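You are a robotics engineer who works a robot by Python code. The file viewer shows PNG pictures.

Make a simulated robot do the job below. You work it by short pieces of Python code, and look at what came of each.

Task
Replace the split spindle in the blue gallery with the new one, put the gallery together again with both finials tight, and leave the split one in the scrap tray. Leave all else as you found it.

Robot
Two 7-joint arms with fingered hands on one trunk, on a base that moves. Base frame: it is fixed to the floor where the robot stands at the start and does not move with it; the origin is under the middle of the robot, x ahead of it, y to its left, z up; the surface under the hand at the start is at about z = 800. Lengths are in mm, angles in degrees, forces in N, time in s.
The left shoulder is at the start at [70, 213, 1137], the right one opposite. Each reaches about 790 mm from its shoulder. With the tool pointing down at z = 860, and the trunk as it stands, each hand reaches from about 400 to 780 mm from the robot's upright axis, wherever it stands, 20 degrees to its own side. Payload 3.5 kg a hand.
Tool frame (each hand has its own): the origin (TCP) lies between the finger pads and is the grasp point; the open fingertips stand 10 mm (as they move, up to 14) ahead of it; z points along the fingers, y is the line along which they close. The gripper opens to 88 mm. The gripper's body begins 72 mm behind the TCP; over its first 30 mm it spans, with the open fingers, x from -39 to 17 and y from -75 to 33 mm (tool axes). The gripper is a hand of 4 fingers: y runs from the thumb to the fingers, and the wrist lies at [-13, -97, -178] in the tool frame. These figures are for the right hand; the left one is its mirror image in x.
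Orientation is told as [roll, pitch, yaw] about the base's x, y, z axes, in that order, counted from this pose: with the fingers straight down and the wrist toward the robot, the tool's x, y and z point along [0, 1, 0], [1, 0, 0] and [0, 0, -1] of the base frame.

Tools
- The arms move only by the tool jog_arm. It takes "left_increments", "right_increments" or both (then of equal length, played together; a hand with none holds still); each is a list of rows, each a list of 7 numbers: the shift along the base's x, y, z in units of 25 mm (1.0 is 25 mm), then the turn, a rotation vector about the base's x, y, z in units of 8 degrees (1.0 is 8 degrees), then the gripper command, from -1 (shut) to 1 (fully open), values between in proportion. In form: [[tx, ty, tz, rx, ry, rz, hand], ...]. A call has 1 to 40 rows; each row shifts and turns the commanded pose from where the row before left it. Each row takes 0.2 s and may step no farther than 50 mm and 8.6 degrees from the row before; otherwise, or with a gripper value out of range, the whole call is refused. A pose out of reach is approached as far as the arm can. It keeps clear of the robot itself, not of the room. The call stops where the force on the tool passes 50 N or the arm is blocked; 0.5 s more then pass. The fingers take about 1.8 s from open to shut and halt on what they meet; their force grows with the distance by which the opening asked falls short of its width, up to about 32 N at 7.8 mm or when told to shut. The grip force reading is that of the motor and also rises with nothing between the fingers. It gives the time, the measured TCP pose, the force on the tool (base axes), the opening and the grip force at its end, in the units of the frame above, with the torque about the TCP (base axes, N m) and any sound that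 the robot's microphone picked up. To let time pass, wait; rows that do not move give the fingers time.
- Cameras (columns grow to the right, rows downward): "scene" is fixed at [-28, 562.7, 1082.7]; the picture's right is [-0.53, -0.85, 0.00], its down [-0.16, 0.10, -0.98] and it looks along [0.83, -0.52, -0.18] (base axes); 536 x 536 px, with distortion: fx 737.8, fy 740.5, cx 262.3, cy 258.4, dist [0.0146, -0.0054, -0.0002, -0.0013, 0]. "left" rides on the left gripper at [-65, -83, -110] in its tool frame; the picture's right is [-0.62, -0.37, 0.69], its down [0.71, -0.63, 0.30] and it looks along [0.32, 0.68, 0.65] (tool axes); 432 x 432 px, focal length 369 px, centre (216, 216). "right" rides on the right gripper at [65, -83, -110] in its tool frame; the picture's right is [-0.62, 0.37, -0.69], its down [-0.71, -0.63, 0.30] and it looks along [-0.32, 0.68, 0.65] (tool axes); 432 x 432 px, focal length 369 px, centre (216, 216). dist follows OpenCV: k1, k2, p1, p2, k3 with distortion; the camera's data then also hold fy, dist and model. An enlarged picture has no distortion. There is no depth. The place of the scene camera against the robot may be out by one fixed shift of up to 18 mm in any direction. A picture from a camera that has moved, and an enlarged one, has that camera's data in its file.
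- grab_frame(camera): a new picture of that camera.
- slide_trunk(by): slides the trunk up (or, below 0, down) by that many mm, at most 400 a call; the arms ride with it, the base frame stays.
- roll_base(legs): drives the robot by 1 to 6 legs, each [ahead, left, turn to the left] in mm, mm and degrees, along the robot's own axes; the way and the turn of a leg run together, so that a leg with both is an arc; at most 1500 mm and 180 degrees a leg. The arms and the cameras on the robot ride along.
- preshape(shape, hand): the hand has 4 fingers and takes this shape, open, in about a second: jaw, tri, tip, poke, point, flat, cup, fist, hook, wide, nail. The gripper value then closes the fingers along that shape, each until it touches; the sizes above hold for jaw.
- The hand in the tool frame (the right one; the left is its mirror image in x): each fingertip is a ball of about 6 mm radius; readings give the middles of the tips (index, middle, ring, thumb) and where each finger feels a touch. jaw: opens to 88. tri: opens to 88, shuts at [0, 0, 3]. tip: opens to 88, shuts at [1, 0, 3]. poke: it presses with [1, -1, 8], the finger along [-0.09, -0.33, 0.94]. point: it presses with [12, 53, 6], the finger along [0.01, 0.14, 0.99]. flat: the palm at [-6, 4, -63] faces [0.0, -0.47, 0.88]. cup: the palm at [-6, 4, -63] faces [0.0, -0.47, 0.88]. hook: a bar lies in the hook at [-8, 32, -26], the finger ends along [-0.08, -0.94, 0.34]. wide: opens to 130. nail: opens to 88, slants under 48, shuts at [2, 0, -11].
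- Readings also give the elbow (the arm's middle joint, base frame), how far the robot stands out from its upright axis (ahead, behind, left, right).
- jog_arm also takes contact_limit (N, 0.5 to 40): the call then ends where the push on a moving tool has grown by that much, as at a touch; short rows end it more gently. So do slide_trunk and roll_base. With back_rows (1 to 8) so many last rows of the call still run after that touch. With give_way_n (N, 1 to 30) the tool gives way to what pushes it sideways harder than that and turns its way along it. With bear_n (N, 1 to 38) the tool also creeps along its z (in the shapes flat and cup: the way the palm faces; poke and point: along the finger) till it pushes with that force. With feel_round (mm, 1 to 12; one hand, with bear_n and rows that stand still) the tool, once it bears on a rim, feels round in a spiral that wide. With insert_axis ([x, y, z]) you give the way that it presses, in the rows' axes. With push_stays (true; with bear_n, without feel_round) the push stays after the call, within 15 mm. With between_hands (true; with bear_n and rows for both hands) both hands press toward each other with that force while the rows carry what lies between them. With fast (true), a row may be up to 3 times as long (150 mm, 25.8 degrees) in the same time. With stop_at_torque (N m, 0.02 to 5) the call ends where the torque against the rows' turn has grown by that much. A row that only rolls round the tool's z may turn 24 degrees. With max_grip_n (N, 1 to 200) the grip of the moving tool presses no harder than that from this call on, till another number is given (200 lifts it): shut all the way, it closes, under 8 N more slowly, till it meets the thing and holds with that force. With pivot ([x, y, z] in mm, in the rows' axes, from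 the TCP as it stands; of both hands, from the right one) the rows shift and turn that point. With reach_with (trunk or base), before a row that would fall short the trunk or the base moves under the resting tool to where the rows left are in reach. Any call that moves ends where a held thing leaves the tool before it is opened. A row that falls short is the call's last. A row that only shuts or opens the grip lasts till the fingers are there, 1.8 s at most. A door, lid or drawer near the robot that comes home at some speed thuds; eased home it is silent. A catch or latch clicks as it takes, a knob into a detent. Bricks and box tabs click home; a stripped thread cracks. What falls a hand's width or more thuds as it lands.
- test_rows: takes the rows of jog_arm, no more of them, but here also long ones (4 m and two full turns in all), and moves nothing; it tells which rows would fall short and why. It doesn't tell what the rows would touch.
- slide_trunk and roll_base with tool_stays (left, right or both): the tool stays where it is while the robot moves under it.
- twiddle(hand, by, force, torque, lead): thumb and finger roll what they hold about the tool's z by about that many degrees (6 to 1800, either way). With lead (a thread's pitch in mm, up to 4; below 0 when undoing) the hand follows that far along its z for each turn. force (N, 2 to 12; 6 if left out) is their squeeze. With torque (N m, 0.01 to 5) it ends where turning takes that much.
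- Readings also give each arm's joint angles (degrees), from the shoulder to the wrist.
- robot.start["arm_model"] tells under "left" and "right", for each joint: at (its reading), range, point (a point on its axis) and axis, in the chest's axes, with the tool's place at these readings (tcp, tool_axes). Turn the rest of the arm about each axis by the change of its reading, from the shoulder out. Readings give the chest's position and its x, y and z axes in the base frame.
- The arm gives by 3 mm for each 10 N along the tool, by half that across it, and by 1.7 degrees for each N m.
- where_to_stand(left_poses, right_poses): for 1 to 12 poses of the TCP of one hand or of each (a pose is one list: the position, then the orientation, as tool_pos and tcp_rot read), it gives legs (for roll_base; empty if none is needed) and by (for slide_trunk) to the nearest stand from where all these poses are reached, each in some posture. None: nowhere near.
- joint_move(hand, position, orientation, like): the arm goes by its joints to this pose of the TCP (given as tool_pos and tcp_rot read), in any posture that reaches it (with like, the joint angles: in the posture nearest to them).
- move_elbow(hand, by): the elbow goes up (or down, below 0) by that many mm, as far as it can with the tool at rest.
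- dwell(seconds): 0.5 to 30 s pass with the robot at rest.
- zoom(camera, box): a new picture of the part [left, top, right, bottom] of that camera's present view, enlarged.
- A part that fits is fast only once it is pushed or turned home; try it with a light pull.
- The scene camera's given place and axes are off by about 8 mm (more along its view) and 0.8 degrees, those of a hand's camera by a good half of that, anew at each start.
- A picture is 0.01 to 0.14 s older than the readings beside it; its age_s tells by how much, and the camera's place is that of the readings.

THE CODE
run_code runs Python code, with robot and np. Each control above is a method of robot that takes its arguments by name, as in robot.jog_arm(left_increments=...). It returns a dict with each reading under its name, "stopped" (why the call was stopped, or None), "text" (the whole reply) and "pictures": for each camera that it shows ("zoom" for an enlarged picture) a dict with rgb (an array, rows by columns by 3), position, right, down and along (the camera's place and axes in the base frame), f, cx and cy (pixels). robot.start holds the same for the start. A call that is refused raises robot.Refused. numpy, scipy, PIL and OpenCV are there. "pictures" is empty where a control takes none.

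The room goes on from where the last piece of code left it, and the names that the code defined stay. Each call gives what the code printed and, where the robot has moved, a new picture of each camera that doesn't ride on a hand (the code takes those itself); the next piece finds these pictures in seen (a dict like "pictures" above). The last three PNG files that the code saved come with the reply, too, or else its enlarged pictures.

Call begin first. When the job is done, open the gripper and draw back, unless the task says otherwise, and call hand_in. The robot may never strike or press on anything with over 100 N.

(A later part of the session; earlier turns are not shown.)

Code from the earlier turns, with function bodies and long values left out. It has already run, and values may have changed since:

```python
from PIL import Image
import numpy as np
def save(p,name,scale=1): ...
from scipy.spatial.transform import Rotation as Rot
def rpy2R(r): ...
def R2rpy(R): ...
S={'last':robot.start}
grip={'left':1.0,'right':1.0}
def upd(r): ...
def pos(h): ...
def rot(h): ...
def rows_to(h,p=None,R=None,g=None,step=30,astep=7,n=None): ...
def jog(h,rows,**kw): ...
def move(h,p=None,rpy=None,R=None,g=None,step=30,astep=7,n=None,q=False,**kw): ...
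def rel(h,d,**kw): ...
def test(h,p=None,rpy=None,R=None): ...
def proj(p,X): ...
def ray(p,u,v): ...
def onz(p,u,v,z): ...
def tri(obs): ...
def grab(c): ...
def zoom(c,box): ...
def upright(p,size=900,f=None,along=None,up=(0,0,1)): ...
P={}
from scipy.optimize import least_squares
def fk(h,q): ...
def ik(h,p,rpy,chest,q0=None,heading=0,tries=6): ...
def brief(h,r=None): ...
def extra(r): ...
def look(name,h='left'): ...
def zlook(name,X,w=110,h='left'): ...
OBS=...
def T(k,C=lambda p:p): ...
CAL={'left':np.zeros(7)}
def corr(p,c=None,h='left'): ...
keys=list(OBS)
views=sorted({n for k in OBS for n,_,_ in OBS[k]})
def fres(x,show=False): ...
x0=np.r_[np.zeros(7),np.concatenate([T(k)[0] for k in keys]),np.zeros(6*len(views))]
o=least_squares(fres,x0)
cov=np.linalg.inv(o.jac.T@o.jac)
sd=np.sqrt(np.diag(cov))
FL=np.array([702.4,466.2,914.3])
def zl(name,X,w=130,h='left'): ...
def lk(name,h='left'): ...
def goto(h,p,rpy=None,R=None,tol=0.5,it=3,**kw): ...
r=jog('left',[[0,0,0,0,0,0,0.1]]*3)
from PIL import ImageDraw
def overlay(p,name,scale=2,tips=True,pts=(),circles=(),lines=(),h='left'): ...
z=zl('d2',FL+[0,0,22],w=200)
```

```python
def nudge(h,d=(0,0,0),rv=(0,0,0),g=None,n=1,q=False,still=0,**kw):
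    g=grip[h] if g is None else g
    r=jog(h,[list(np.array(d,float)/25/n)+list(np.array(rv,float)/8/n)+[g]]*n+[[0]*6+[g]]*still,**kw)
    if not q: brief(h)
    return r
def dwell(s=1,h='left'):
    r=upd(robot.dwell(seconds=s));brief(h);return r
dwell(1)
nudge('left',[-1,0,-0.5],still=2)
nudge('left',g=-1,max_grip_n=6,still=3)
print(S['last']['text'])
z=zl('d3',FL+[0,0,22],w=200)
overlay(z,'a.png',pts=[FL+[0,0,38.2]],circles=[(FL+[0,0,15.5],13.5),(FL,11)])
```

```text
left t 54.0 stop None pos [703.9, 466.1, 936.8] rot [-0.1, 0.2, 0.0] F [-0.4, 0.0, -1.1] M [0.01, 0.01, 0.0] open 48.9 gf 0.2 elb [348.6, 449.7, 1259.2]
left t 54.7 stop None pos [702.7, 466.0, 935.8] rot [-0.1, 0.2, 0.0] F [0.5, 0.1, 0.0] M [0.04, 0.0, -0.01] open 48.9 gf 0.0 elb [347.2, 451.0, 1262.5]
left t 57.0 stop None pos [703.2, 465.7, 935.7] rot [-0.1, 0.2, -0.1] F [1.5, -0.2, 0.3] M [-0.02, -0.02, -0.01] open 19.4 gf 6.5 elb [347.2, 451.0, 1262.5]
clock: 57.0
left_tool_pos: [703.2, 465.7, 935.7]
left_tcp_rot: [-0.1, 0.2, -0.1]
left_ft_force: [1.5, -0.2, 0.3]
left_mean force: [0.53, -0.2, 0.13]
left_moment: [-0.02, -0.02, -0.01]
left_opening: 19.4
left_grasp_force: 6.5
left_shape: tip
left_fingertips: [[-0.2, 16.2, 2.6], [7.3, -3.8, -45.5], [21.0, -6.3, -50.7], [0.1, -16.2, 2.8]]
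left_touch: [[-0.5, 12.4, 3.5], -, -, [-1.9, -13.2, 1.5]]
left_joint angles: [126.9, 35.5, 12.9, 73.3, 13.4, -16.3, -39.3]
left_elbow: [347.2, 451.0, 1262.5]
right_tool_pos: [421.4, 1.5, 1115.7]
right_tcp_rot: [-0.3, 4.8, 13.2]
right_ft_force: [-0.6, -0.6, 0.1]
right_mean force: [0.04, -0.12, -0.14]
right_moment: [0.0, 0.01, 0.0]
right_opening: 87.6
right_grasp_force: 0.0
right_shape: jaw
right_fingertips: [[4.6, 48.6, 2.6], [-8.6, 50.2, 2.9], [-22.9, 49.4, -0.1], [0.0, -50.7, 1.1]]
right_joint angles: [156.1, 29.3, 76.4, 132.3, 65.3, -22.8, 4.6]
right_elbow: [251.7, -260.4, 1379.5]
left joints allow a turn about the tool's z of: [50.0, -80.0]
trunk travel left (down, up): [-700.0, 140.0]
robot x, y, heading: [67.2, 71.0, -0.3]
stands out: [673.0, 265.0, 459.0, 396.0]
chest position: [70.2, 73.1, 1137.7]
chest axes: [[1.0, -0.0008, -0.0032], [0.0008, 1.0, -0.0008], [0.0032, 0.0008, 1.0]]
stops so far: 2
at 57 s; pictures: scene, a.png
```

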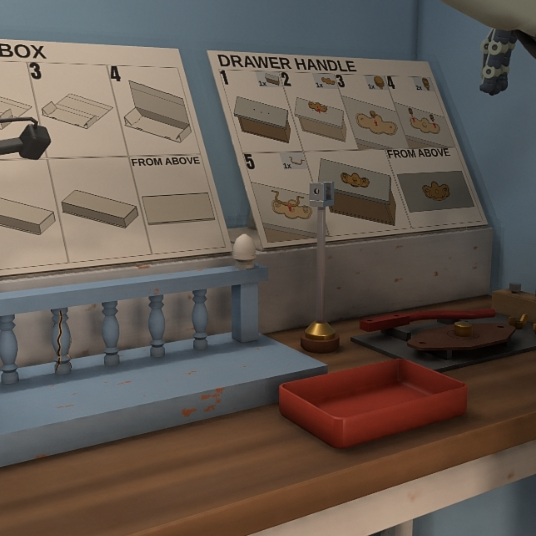

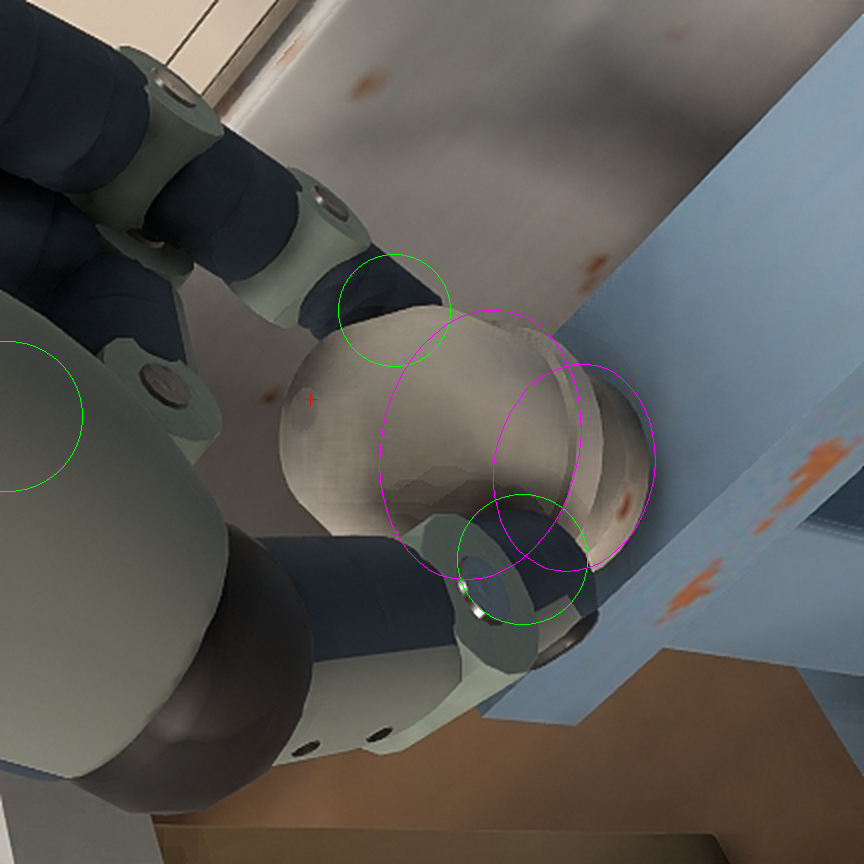

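```python
nudge('left',g=-1,max_grip_n=20,still=2)
for i in range(8):
    nudge('left',rv=[0,0,3],still=1,stop_at_torque=0.6)
z=zl('d4',FL+[0,0,22],w=200)
overlay(z,'a.png',pts=[FL+[0,0,38.2],[693.1,460.7,917.3]])
```

```text
left t 58.3 stop None pos [703.0, 466.2, 935.6] rot [0.0, 0.1, 0.1] F [1.1, 1.6, 0.1] M [-0.02, -0.04, 0.02] open 16.7 gf 19.9 elb [347.2, 451.0, 1262.5]
left t 59.0 stop None pos [702.7, 464.8, 936.5] rot [-0.1, 0.2, 2.5] F [0.8, 2.2, 0.0] M [-0.03, -0.04, -0.05] open 15.7 gf 19.8 elb [348.7, 447.5, 1261.4]
left t 59.4 stop None pos [702.8, 464.7, 936.6] rot [0.0, 0.3, 5.6] F [0.5, 2.6, 0.8] M [0.02, 0.01, -0.03] open 15.6 gf 19.3 elb [351.5, 450.6, 1262.4]
left t 60.0 stop None pos [702.5, 465.3, 936.5] rot [0.2, 0.2, 8.7] F [1.1, 2.1, 0.0] M [0.03, -0.05, -0.04] open 15.7 gf 19.8 elb [350.3, 446.0, 1263.0]
left t 60.6 stop None pos [702.9, 466.0, 936.6] rot [-0.2, 0.2, 11.8] F [0.0, 2.1, -0.2] M [0.0, -0.02, -0.03] open 15.5 gf 19.9 elb [353.2, 443.3, 1263.7]
left t 61.1 stop None pos [703.0, 466.0, 936.7] rot [-0.1, 0.1, 14.5] F [-1.4, 2.1, 0.3] M [0.05, -0.05, -0.02] open 15.5 gf 20.2 elb [354.5, 437.2, 1264.8]
left t 61.7 stop None pos [703.2, 465.8, 936.7] rot [-0.2, 0.2, 17.6] F [-0.8, 1.5, 0.4] M [0.07, 0.01, 0.02] open 15.5 gf 20.5 elb [357.8, 436.8, 1265.3]
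left t 62.2 stop None pos [703.1, 465.8, 936.7] rot [0.1, -0.1, 20.6] F [1.3, 2.3, 0.3] M [0.03, -0.04, -0.02] open 15.5 gf 19.8 elb [357.6, 433.5, 1266.0]
left t 62.7 stop None pos [703.2, 465.8, 936.7] rot [0.0, 0.0, 23.6] F [-0.8, 1.5, 0.5] M [0.01, -0.05, -0.05] open 15.5 gf 19.8 elb [360.4, 430.4, 1267.0]
at 63 s; pictures: scene, a.png
```

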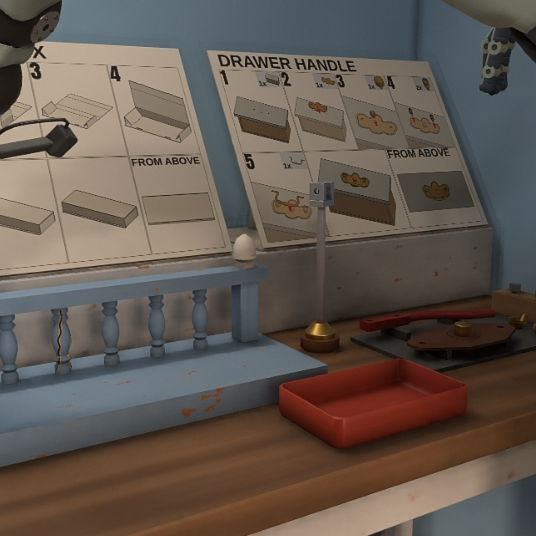

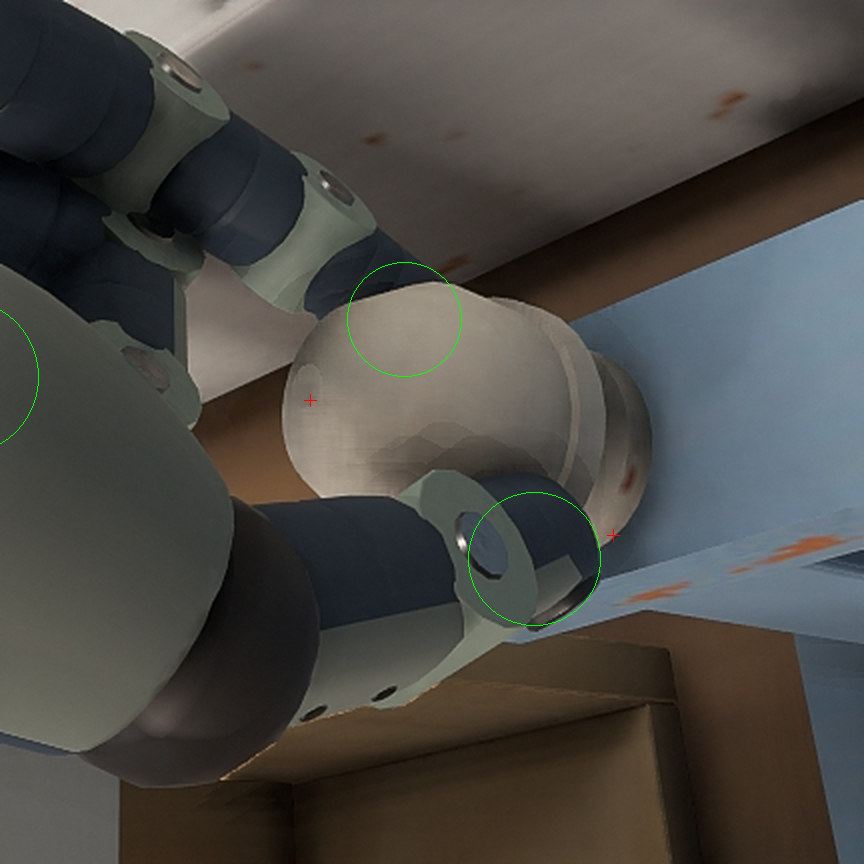

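```python
nudge('left',g=-0.1,still=2)
move('left',np.r_[702.8,466.2,936],rpy=[0,0,0],astep=5)
z=zl('d5',FL+[0,0,22],w=200)
overlay(z,'a.png',pts=[FL+[0,0,38.2],[693.1,460.7,917.3],[688.7,489.2,914.1]])
r=upd(robot.twiddle(hand='left',by=-360,lead=-1.5,force=6));brief('left');print([ (k,v) for k,v in r.items() if not k.startswith(('left_','right_','text','pictures','chest'))])
z=zl('d6',FL+[0,0,22],w=200)
overlay(z,'b.png',pts=[FL+[0,0,38.2],[693.1,460.7,917.3],[688.7,489.2,914.1]])
```

```text
left t 64.4 stop None pos [702.3, 464.7, 937.4] rot [0.0, 0.1, 23.6] F [-0.4, -0.4, -0.5] M [0.0, 0.01, -0.03] open 38.6 gf 0.1 elb [362.2, 428.3, 1269.1]
left t 65.8 stop None pos [703.5, 467.0, 935.6] rot [-0.2, -0.1, -0.1] F [-0.5, 0.4, -0.1] M [0.02, -0.01, -0.01] open 38.8 gf 0.0 elb [350.1, 452.1, 1260.2]
left t 125.5 stop None pos [701.5, 466.9, 937.0] rot [-0.5, 0.5, 60.8] F [1.0, 0.2, 0.5] M [0.03, 0.02, 0.02] open 27.5 gf 0.0 elb [401.7, 355.8, 1249.5]
   >> fingers rolled: -360.0
   >> strokes: 6
[('stopped', None), ('clock', 125.5), ('trunk travel left (down, up)', [-699.0, 141.0]), ('robot x, y, heading', [67.1, 71.0, -0.3]), ('stands out', [667.0, 265.0, 441.0, 396.0]), ('stops so far', 2), ('fingers rolled', -360.0), ('strokes', 6)]
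at 126 s; pictures: scene, a.png, b.png
```

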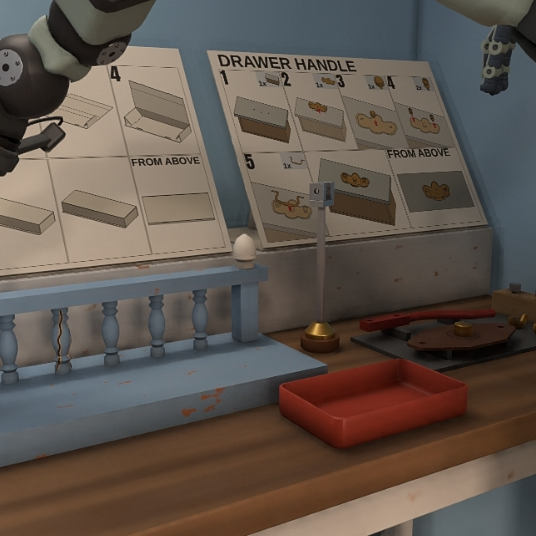

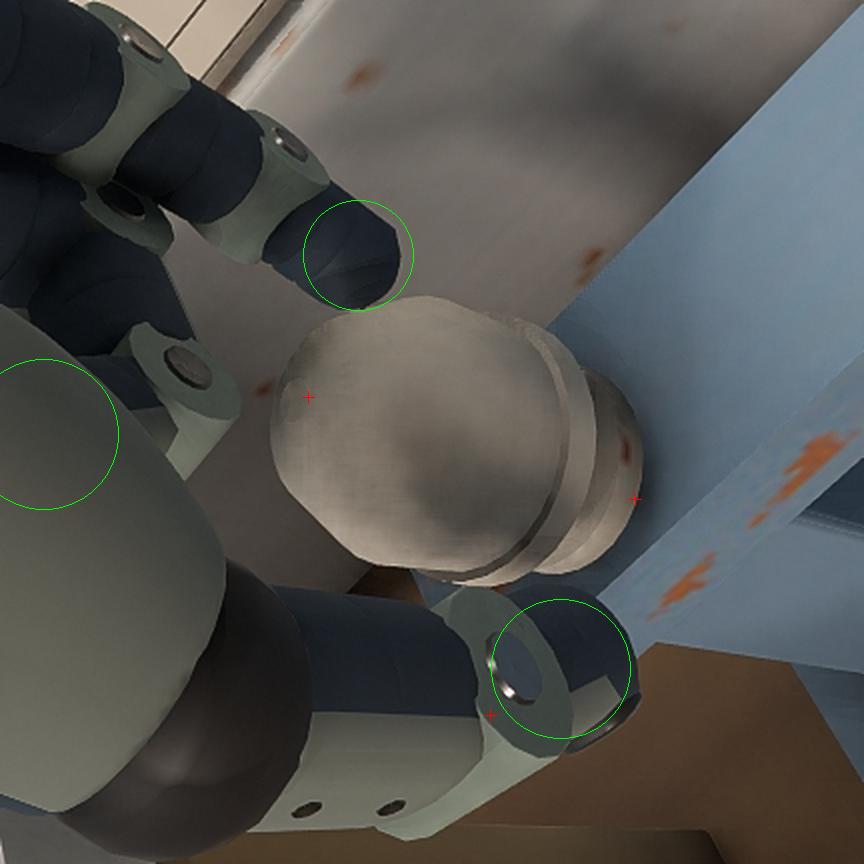

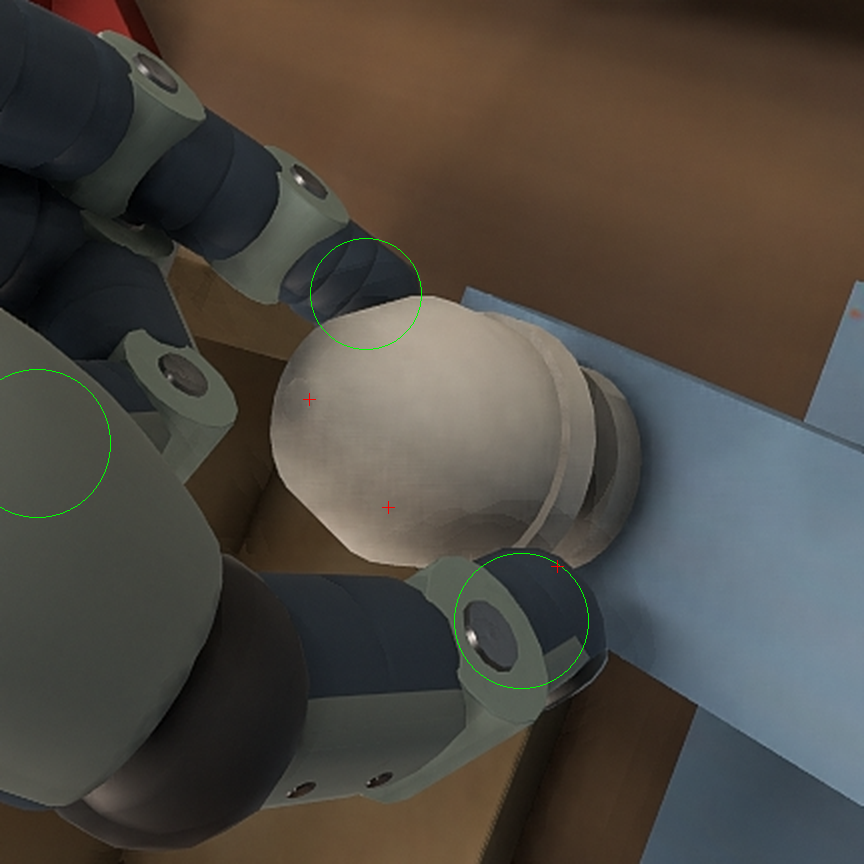

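```python
nudge('left',g=0.1,still=1)
move('left',[702,466,985],step=15)
move('left',[690,468,1000],rpy=[0,0,0])
z=zl('e1',FL+[0,0,20],w=130);overlay(z,'a.png',tips=False,pts=[FL+[0,0,38.2],[693.1,460.7,917.3],[688.7,489.2,914.1]])
move('left',[610,480,1000],rpy=[0,-20,0])
z=zl('e2',FL+[0,0,20],w=130);overlay(z,'b.png',tips=False,pts=[FL+[0,0,38.2],[693.1,460.7,917.3],[688.7,489.2,914.1]])
```

```text
left t 126.7 stop None pos [701.5, 466.9, 937.0] rot [-0.5, 0.5, 60.8] F [0.0, 0.7, 0.3] M [0.01, 0.0, -0.07] open 47.2 gf 0.0 elb [401.7, 355.8, 1249.5]
left t 128.0 stop None pos [703.5, 466.2, 984.0] rot [-0.5, 0.5, 60.8] F [-0.3, 0.0, 0.1] M [0.01, 0.01, 0.03] open 47.2 gf 0.0 elb [390.9, 348.6, 1273.9]
left t 130.4 stop None pos [688.8, 468.3, 1001.8] rot [-0.2, -0.1, 0.0] F [0.5, -0.2, 0.6] M [0.01, 0.0, -0.03] open 47.5 gf 0.1 elb [323.7, 442.3, 1302.8]
left t 131.4 stop None pos [610.4, 479.8, 999.1] rot [0.3, -19.8, 0.0] F [-0.1, -0.7, -0.6] M [0.01, -0.02, -0.02] open 47.5 gf 0.1 elb [212.8, 521.3, 1298.6]
at 131 s; pictures: scene, a.png, b.png
```

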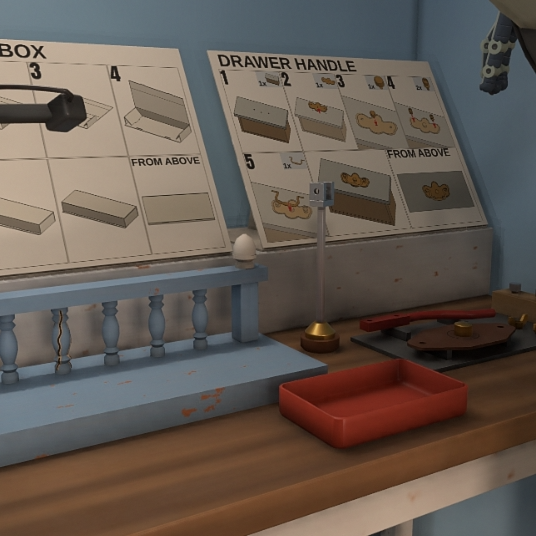

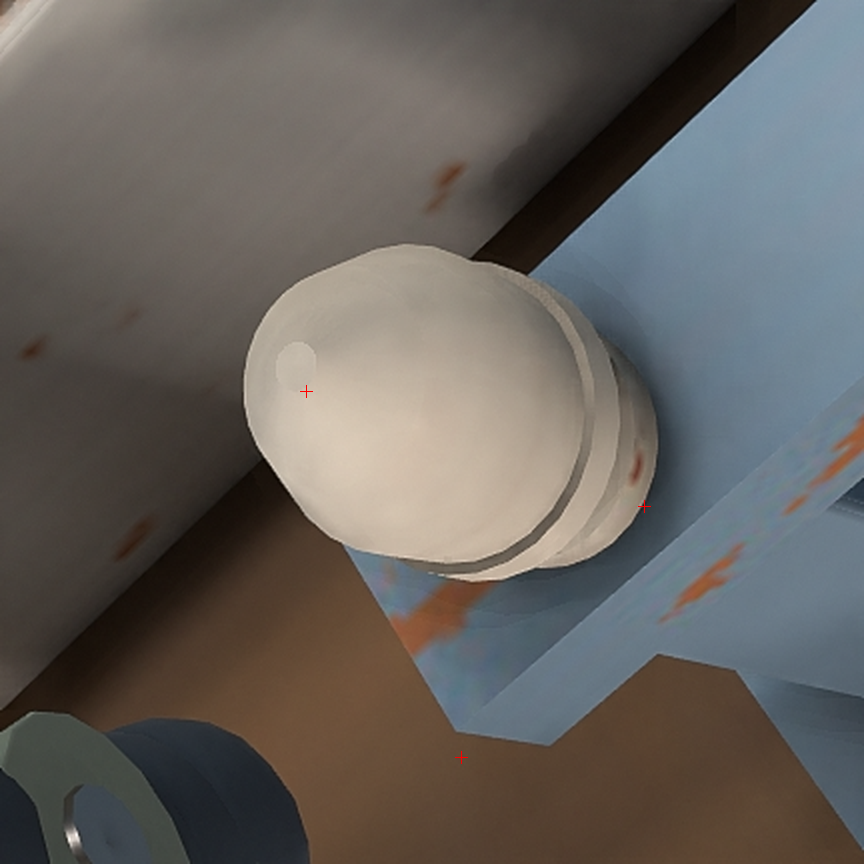

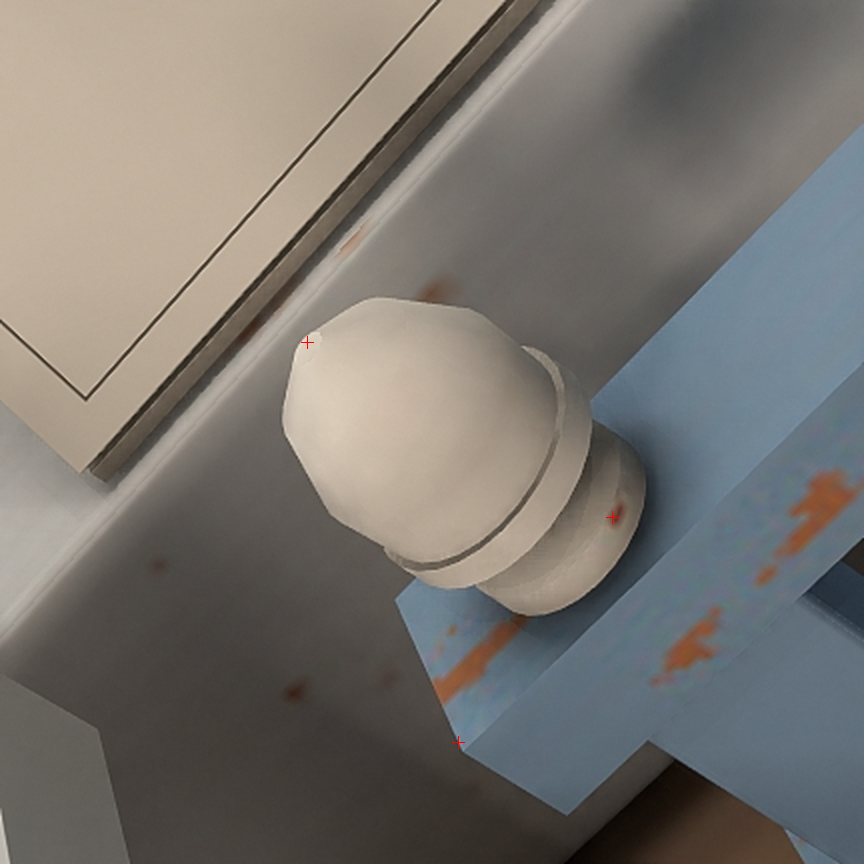

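```python
def T2(*obs): return tri([(P[n],u/2,v/2) for n,u,v in obs])
tip=T2(('e1',296,364),('e2',306,346));c=T2(('e1',456,731),('e2',464,750));sp=T2(('e1',637,467),('e2',618,513))
print(tip,c,sp)
print('tip-corner',tip[0]-c[0],'orig',np.array([702.4,466.2,952.5])-[688.7,489.2,914.1])
print('spot-corner',sp[0]-c[0],'orig',np.array([693.1,460.7,917.3])-[688.7,489.2,914.1])
```

```text
(array([706.67375304, 467.33334124, 949.79325005]), array([0.4, 0.4])) (array([692.94770167, 490.93368776, 909.36026188]), array([0.4, 0.4])) (array([698.15019401, 460.88138447, 913.20105922]), array([0.4, 0.4]))
tip-corner [ 13.72605137 -23.60034652  40.43298817] orig [ 13.7 -23.   38.4]
spot-corner [  5.20249234 -30.0523033    3.84079733] orig [  4.4 -28.5   3.2]
at 131 s; pictures: none, as the robot has not moved
```

```python
move('left',[702.6,466.3,990],rpy=[0,0,-15])
move('left',[702.6,466.3,937],rpy=[0,0,-15],step=10,contact_limit=5)
z=zl('e3',FL+[0,0,22],w=200)
overlay(z,'a.png',pts=[FL+[0,0,39.7]],circles=[(FL+[0,0,17],13.5)])
nudge('left',g=-1,max_grip_n=6,still=3);print(S['last']['left_fingertips'],S['last'].get('left_touch'))
```

```text
left t 133.4 stop None pos [704.3, 466.3, 988.9] rot [-0.2, 0.2, -15.1] F [0.3, -0.2, 0.1] M [-0.01, -0.01, -0.01] open 47.5 gf 0.1 elb [339.8, 449.8, 1274.0]
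left t 136.7 stop None pos [701.0, 465.7, 938.3] rot [0.1, 0.2, -15.1] F [-1.1, -0.1, 0.3] M [0.01, -0.03, -0.01] open 47.5 gf 0.1 elb [345.9, 451.4, 1256.3]
left t 138.9 stop None pos [701.4, 465.5, 938.0] rot [0.1, 0.2, -15.1] F [0.4, -1.3, -0.3] M [-0.04, -0.05, -0.01] open 20.1 gf 5.4 elb [351.7, 455.6, 1251.9]
[[0.8, 16.2, 4.6], [7.0, -3.1, -46.2], [21.1, -4.8, -51.5], [0.3, -16.4, 2.0]] [[0.7, 12.3, 3.1], None, None, [0.6, -11.7, 1.8]]
at 139 s; pictures: scene, a.png
```

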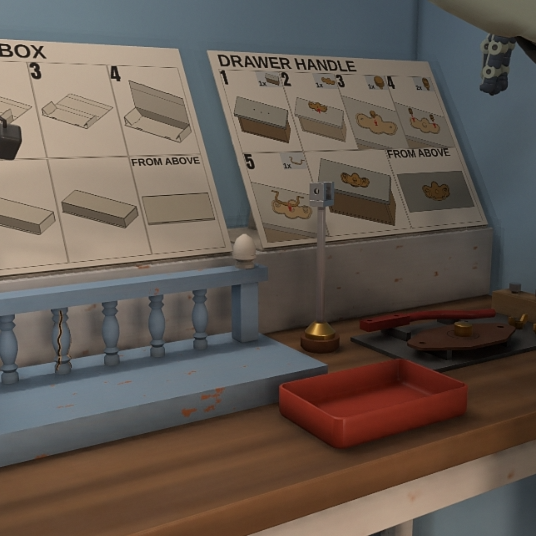

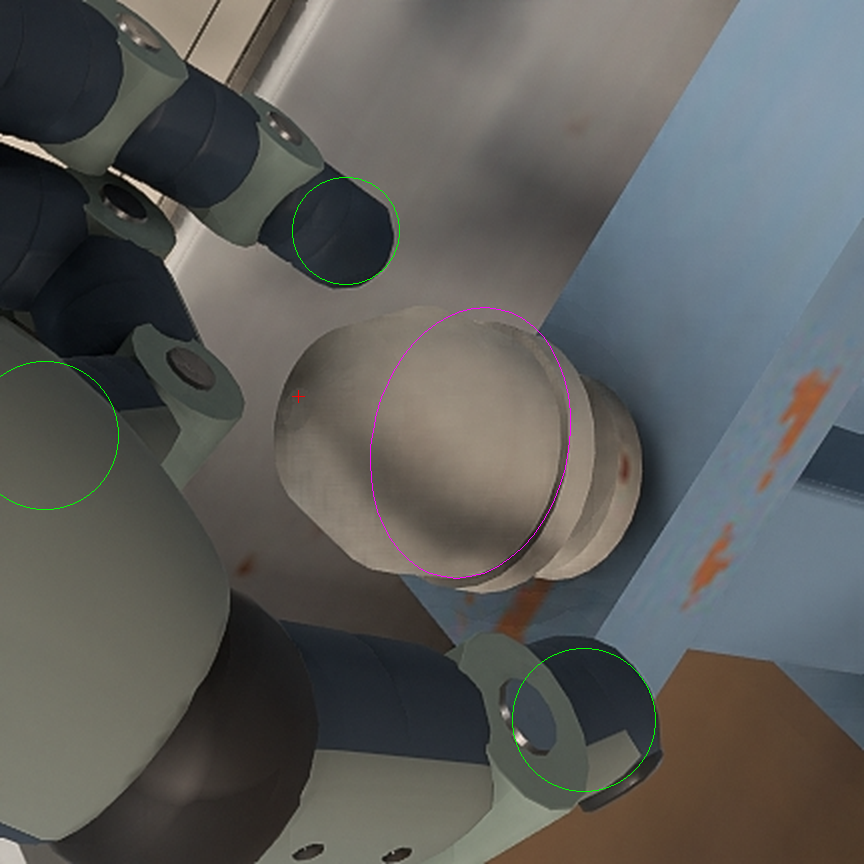

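```python
def tw(h,**kw):
    r=upd(robot.twiddle(hand=h,**kw));brief(h);return r
r=tw('left',by=-720,lead=-1.5,force=6)
z=zl('e4',pos('left'),w=200)
overlay(z,'a.png',pts=[FL+[0,0,42.7]],circles=[(FL+[0,0,20],13.5)])
```

```text
left t 207.8 stop None pos [703.8, 467.0, 940.2] rot [-0.8, 0.9, 65.5] F [0.1, 0.7, -0.9] M [-0.03, 0.0, -0.02] open 29.4 gf 0.0 elb [405.7, 337.4, 1246.9]
   >> fingers rolled: -440.0
   >> strokes: 7
at 208 s; pictures: scene, a.png
```

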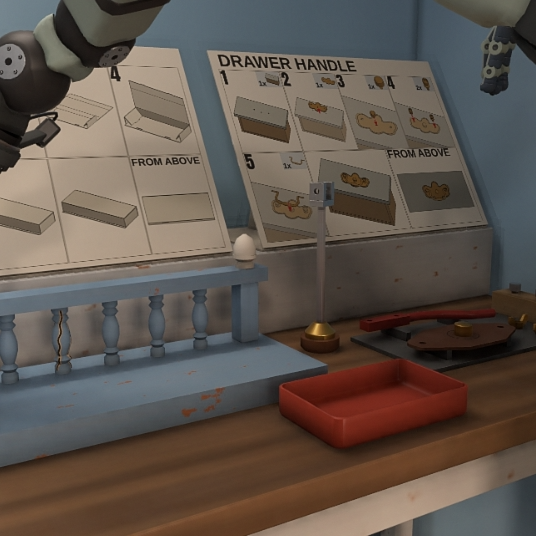

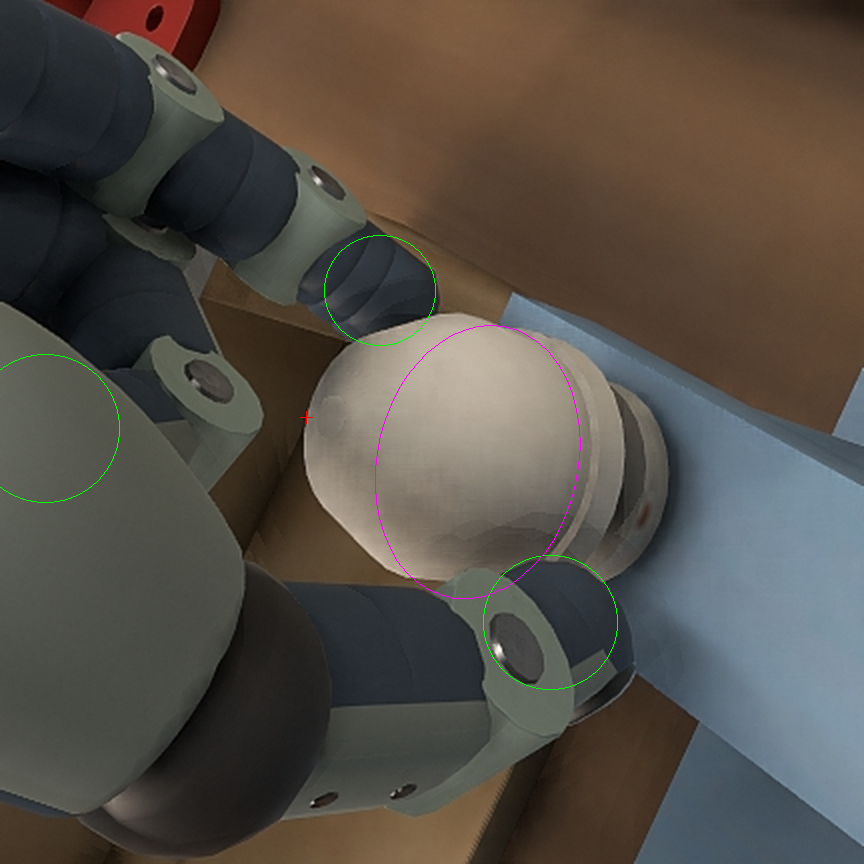

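```python
CMD={}
def reset_cmd(h): CMD[h]=dict(p=pos(h),R=rot(h),n=1)
reset_cmd('left');reset_cmd('right')
def cp(h): return CMD[h]['p'].copy()
def cR(h): return CMD[h]['R'].copy()
def rows_to(h,p=None,R=None,g=None,step=30,astep=7,n=None):
    d=np.zeros(3) if p is None else np.array(p,float)-cp(h)
    rv=np.zeros(3) if R is None else Rot.from_matrix(R@cR(h).T).as_rotvec(degrees=True)
    if g is None: g=grip[h]
    if n is None: n=max(1,int(np.ceil(max(np.linalg.norm(d)/step,np.linalg.norm(rv)/astep))))
    return [list(d/n/25)+list(rv/n/8)+[g] for _ in range(n)]
def jog(h,rows,filt=True,**kw):
    rows=[[float(x) for x in r] for r in rows]
    r=robot.jog_arm(**{h+'_increments':rows},**kw); upd(r); grip[h]=rows[-1][6]
    C=CMD[h];mv=0
    for rr in rows:
        C['p']=C['p']+25*np.array(rr[:3]);C['R']=Rot.from_rotvec(8*np.array(rr[3:6]),degrees=True).as_matrix()@C['R'];mv+=np.abs(rr[:6]).sum()
    if r['stopped'] or 'out of reach' in r['text'] or any(k in kw for k in('bear_n','give_way_n','pivot','reach_with')) or np.linalg.norm(C['p']-pos(h))>6: reset_cmd(h)
    elif mv>0 and filt and np.linalg.norm(r[h+'_ft_force'])<2.5:
        C['n']=min(C['n']+1,6);a=1/C['n'];C['p']=C['p']+a*(pos(h)-C['p'])
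        C['R']=Rot.from_rotvec(a*Rot.from_matrix(rot(h)@C['R'].T).as_rotvec()).as_matrix()@C['R']
    return r
def rel(h,d,**kw): return move(h,cp(h)+np.array(d,float),**kw)
def tw(h,**kw):
    r=upd(robot.twiddle(hand=h,**kw));brief(h);reset_cmd(h);return r
nudge('left',g=-0.1,still=1)
move('left',[702.6,466.3,938.5],rpy=[0,0,-15])
z=zl('e5',pos('left'),w=200)
overlay(z,'a.png',pts=[FL+[0,0,40.5]],circles=[(FL+[0,0,17.8],13.5)])
r=tw('left',by=-720,lead=-1.0,force=6)
z=zl('e6',pos('left'),w=200)
overlay(z,'b.png',pts=[FL+[0,0,41.7]],circles=[(FL+[0,0,19],13.5)])
```

```text
left t 208.8 stop None pos [703.8, 467.0, 940.2] rot [-0.8, 0.9, 65.5] F [0.7, 0.1, 0.9] M [0.01, 0.0, 0.02] open 36.7 gf 0.1 elb [405.7, 337.4, 1246.9]
left t 212.4 stop None pos [701.4, 465.3, 938.9] rot [0.0, 0.2, -14.8] F [0.7, 0.4, 0.6] M [0.0, 0.01, -0.03] open 36.7 gf 0.1 elb [357.3, 441.2, 1261.0]
left t 280.3 stop None pos [703.2, 467.1, 941.1] rot [-0.9, 0.6, 65.9] F [-0.5, -0.2, -0.1] M [0.03, 0.0, 0.0] open 26.6 gf 0.0 elb [406.2, 331.7, 1253.0]
   >> fingers rolled: -440.0
   >> strokes: 7
at 280 s; pictures: scene, a.png, b.png
```

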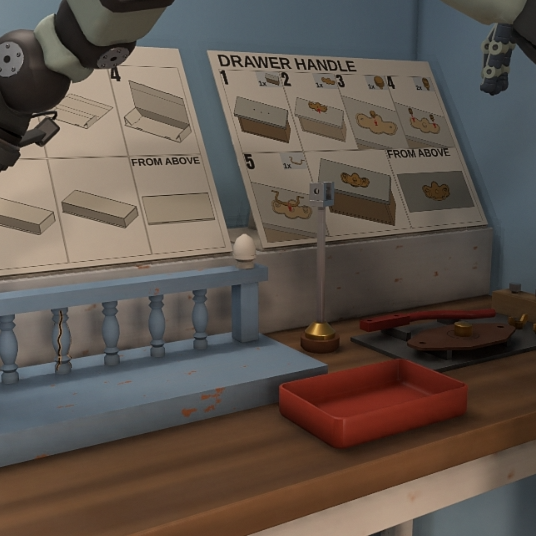

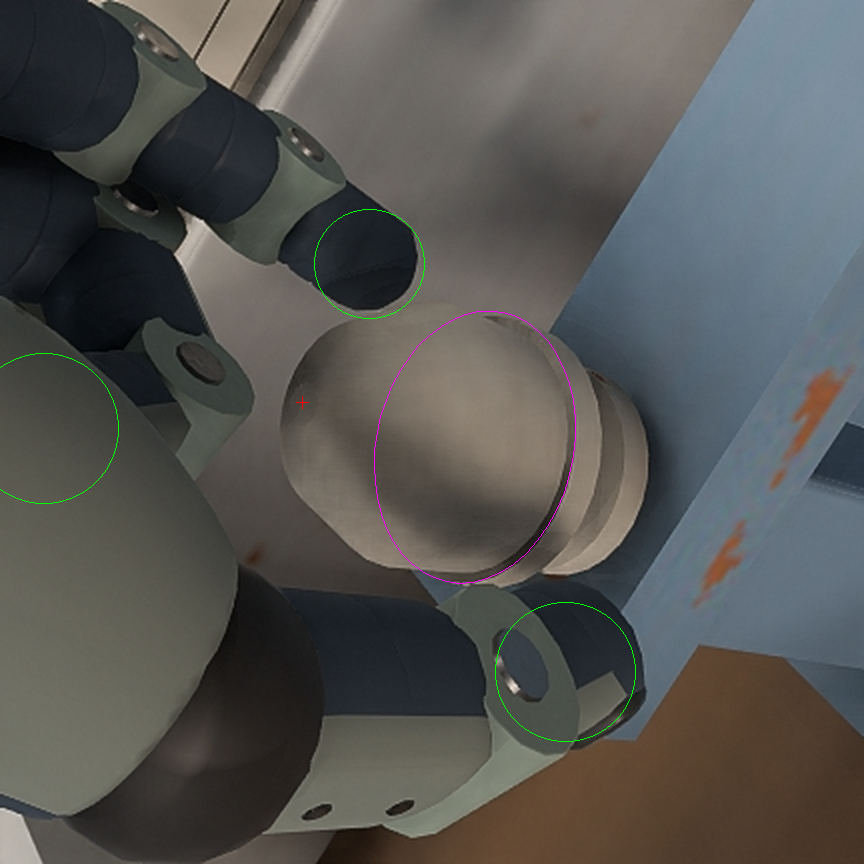

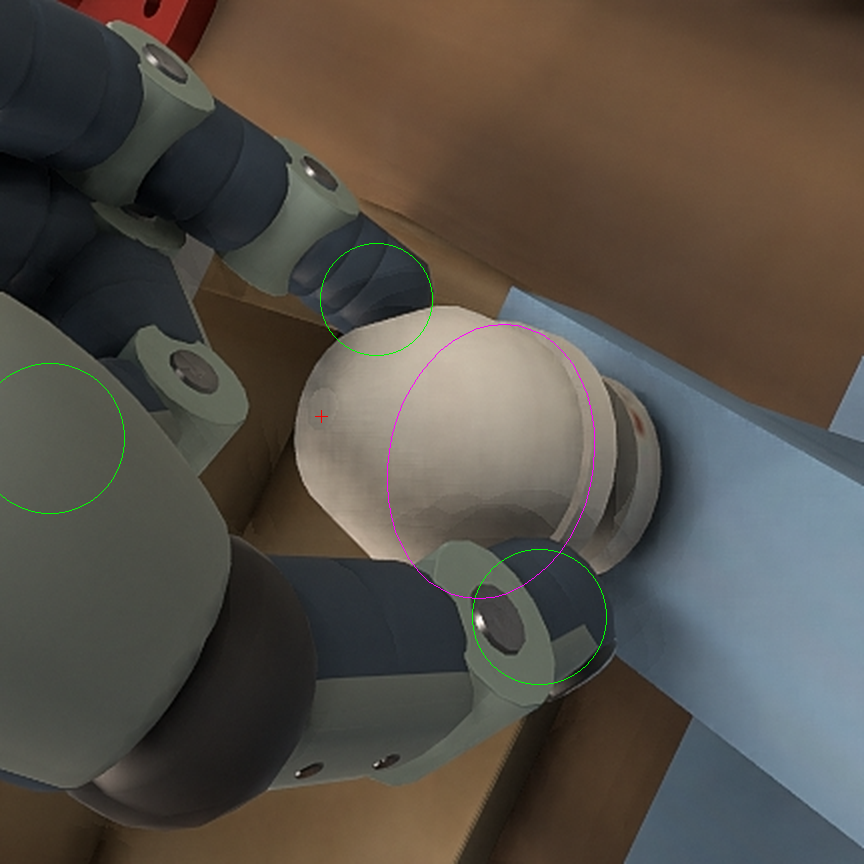

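```python
nudge('left',g=-0.1,still=1,q=True)
move('left',[702.6,466.3,939.7],rpy=[0,0,-15])
r=tw('left',by=-720,lead=-1.0,force=6)
z=zl('e7',pos('left'),w=200)
overlay(z,'b.png',pts=[FL+[0,0,42.9]],circles=[(FL+[0,0,20.2],13.5)])
```

```text
left t 285.0 stop None pos [703.0, 465.2, 940.4] rot [0.0, 0.1, -14.8] F [0.2, -0.5, 0.1] M [0.0, 0.01, 0.01] open 36.3 gf 0.0 elb [360.9, 434.2, 1261.4]
left t 322.2 stop it has come off its thread and is still held pos [704.3, 466.6, 944.6] rot [-0.4, 0.7, 75.9] F [1.0, 0.8, -0.6] M [0.0, -0.02, 0.02] open 17.7 gf 5.5 elb [415.2, 314.1, 1228.8]
   >> fingers rolled: -270.0
   >> strokes: 5
   >> stopped: it has come off its thread and is still held
at 322 s; pictures: scene, b.png
```

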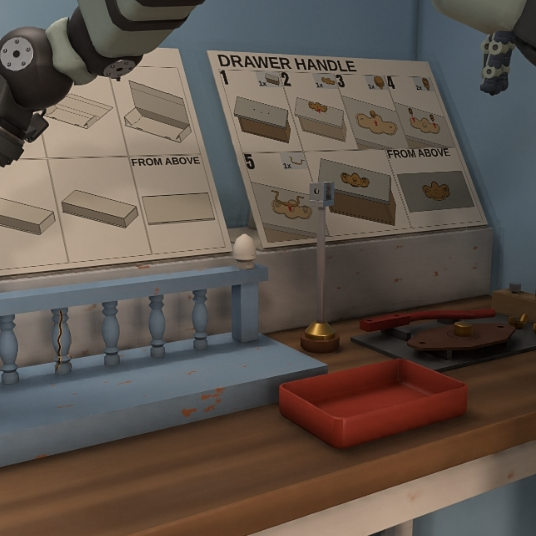

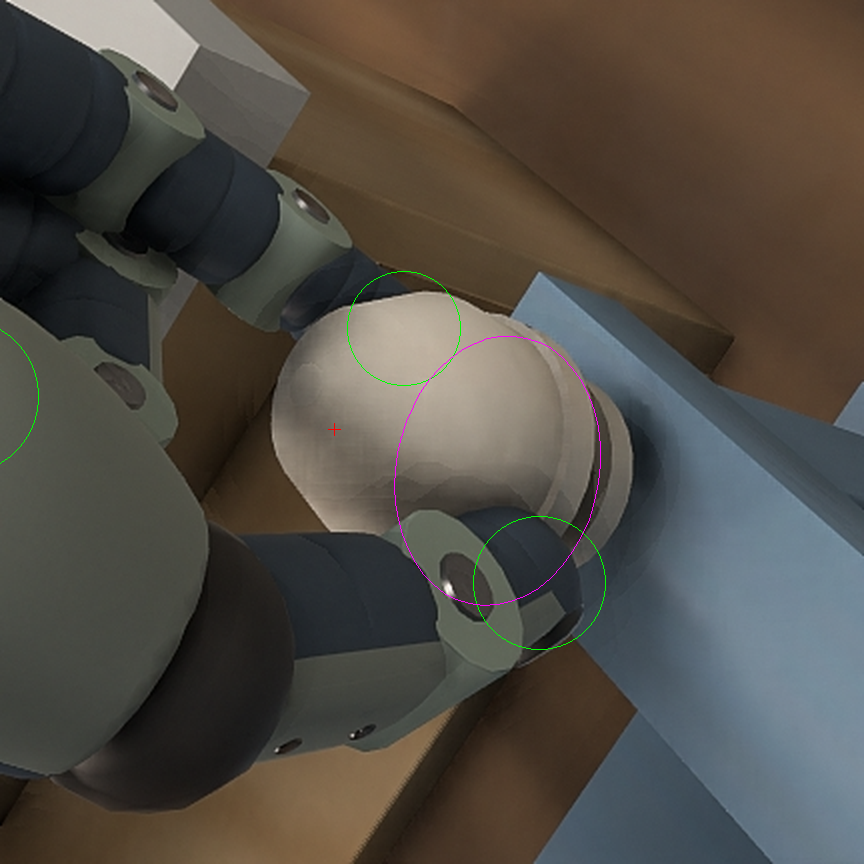

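```python
grip['left']=-1
nudge('left',[0,0,10],n=5,max_grip_n=7,contact_limit=4)
nudge('left',[0,0,30],n=5,contact_limit=4)
z=zl('e8',pos('left')+[0,0,-30],w=200);overlay(z,'a.png',tips=False)
move('left',[660,400,990],rpy=[0,0,0],step=15,astep=5)
def sz(name,X,w=90):
    p=seen['scene'];u,v=proj(p,X);u=np.clip(u,w/2,536-w/2);v=np.clip(v,w/2,536-w/2)
    z=zoom('scene',[round(u-w/2),round(v-w/2),round(u-w/2)+w,round(v-w/2)+w]);P[name]=z;return z
save(sz('s1',pos('left')+[0,0,-10],w=110),'b.png',1.5)
z=zl('e9',pos('left'),w=200);overlay(z,'c.png')
```

```text
left t 323.7 stop None pos [702.1, 467.1, 955.7] rot [-0.5, 0.7, 75.9] F [0.4, 0.6, -0.2] M [0.03, 0.0, 0.02] open 18.3 gf 7.5 elb [415.4, 313.9, 1236.6]
left t 325.2 stop None pos [704.1, 467.1, 985.3] rot [-0.5, 0.7, 75.9] F [-1.1, -0.6, -0.9] M [0.0, 0.01, -0.01] open 18.5 gf 7.0 elb [408.6, 308.7, 1246.6]
left t 329.0 stop None pos [659.1, 399.8, 989.1] rot [-0.5, -0.2, 0.0] F [0.3, -0.6, 0.3] M [-0.01, -0.02, -0.03] open 18.5 gf 7.0 elb [315.4, 407.6, 1336.4]
at 329 s; pictures: scene, a.png, b.png, c.png
```

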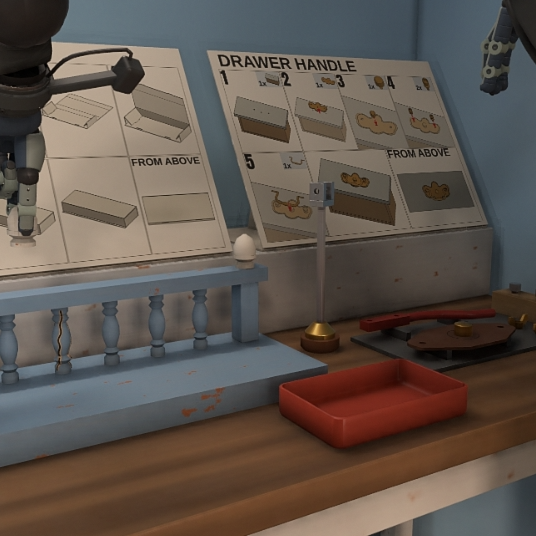

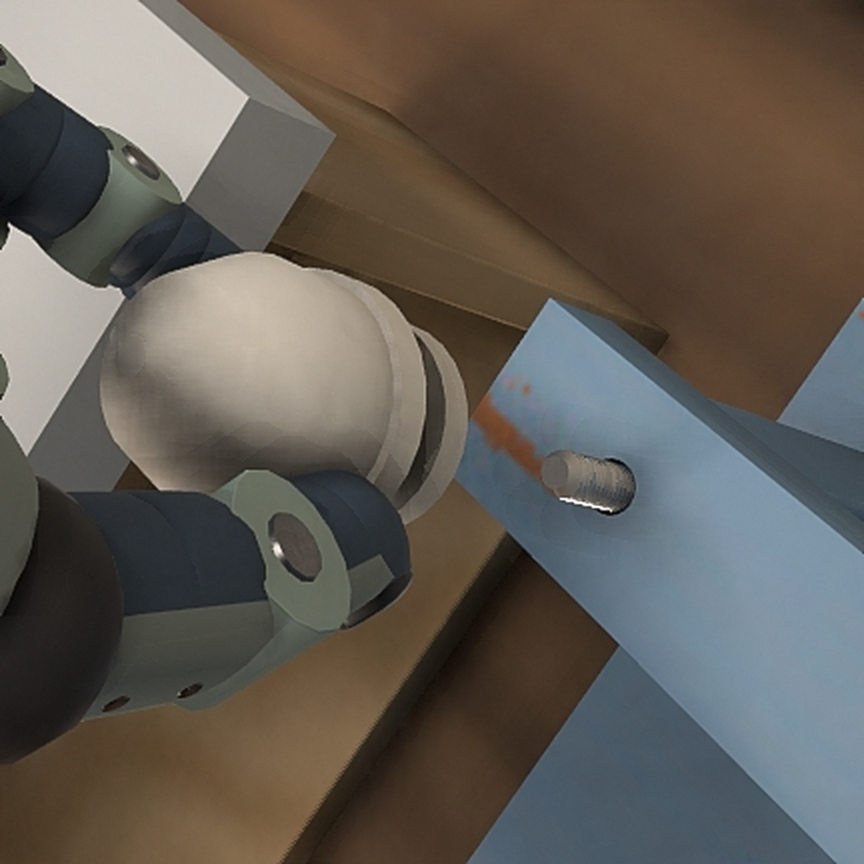

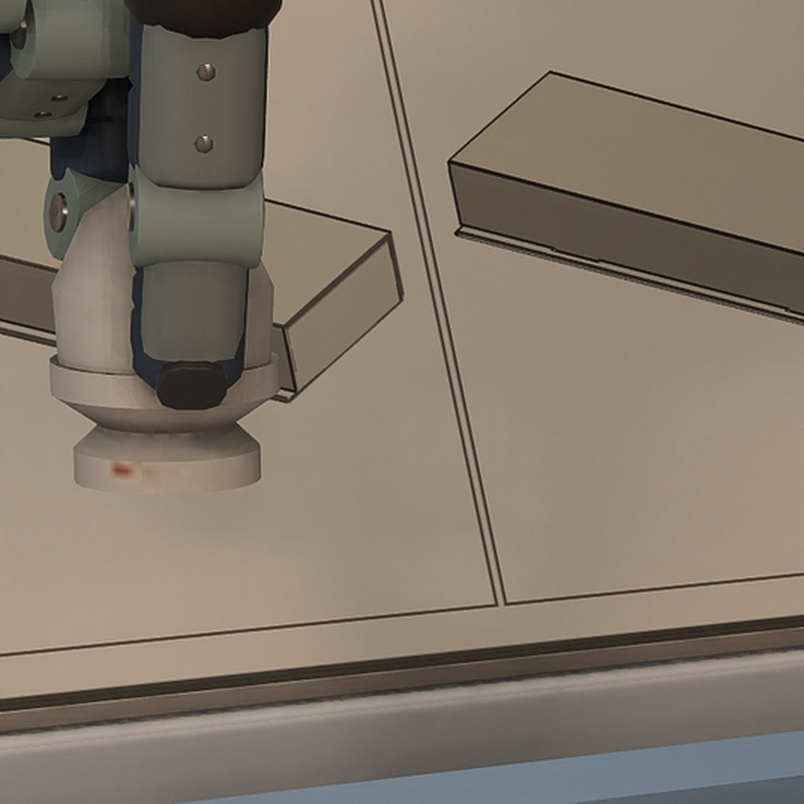

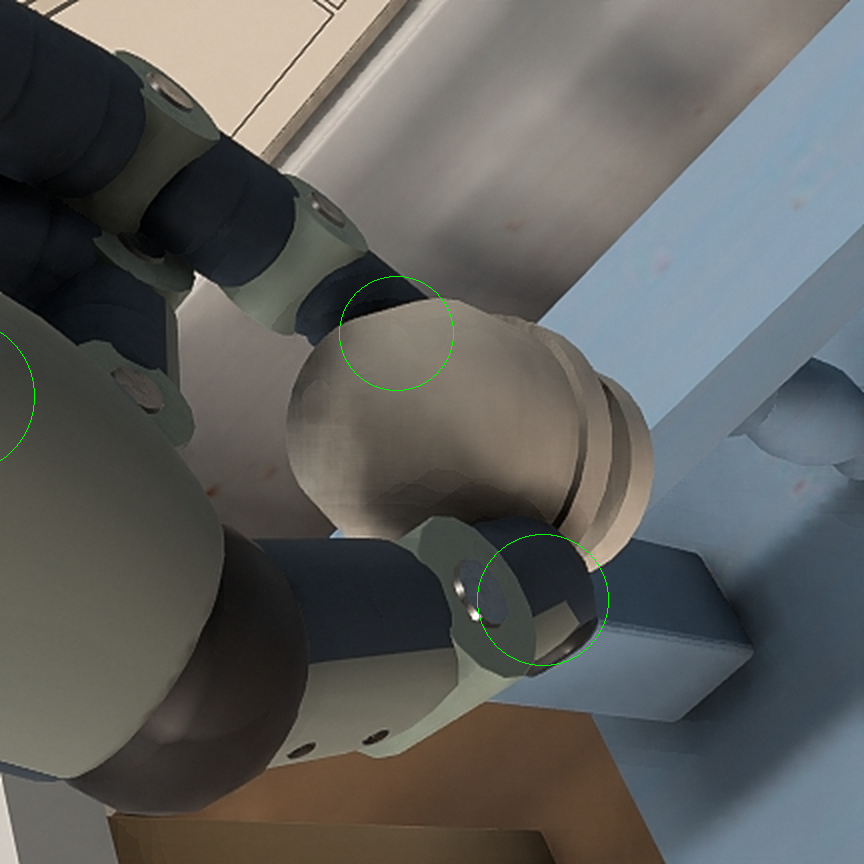

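```python
move('left',[515,400,960],rpy=[0,0,0],step=20)
move('left',[515,400,840],rpy=[0,0,0],step=20,contact_limit=4)
save(sz('s2',pos('left')+[0,0,-10],w=130),'b.png',1.5)
z=lk('e10');overlay(z,'c.png')
```

```text
left t 331.2 stop None pos [515.0, 400.2, 961.6] rot [-0.3, 0.2, 0.1] F [0.1, 0.1, 0.3] M [-0.02, 0.01, 0.03] open 18.5 gf 7.0 elb [229.6, 449.8, 1367.0]
left t 337.1 stop None pos [516.0, 398.6, 839.3] rot [0.1, 0.1, 0.1] F [-0.3, 1.6, 0.1] M [-0.01, 0.0, -0.01] open 18.5 gf 6.9 elb [306.9, 474.9, 1283.3]
at 337 s; pictures: scene, b.png, c.png
```

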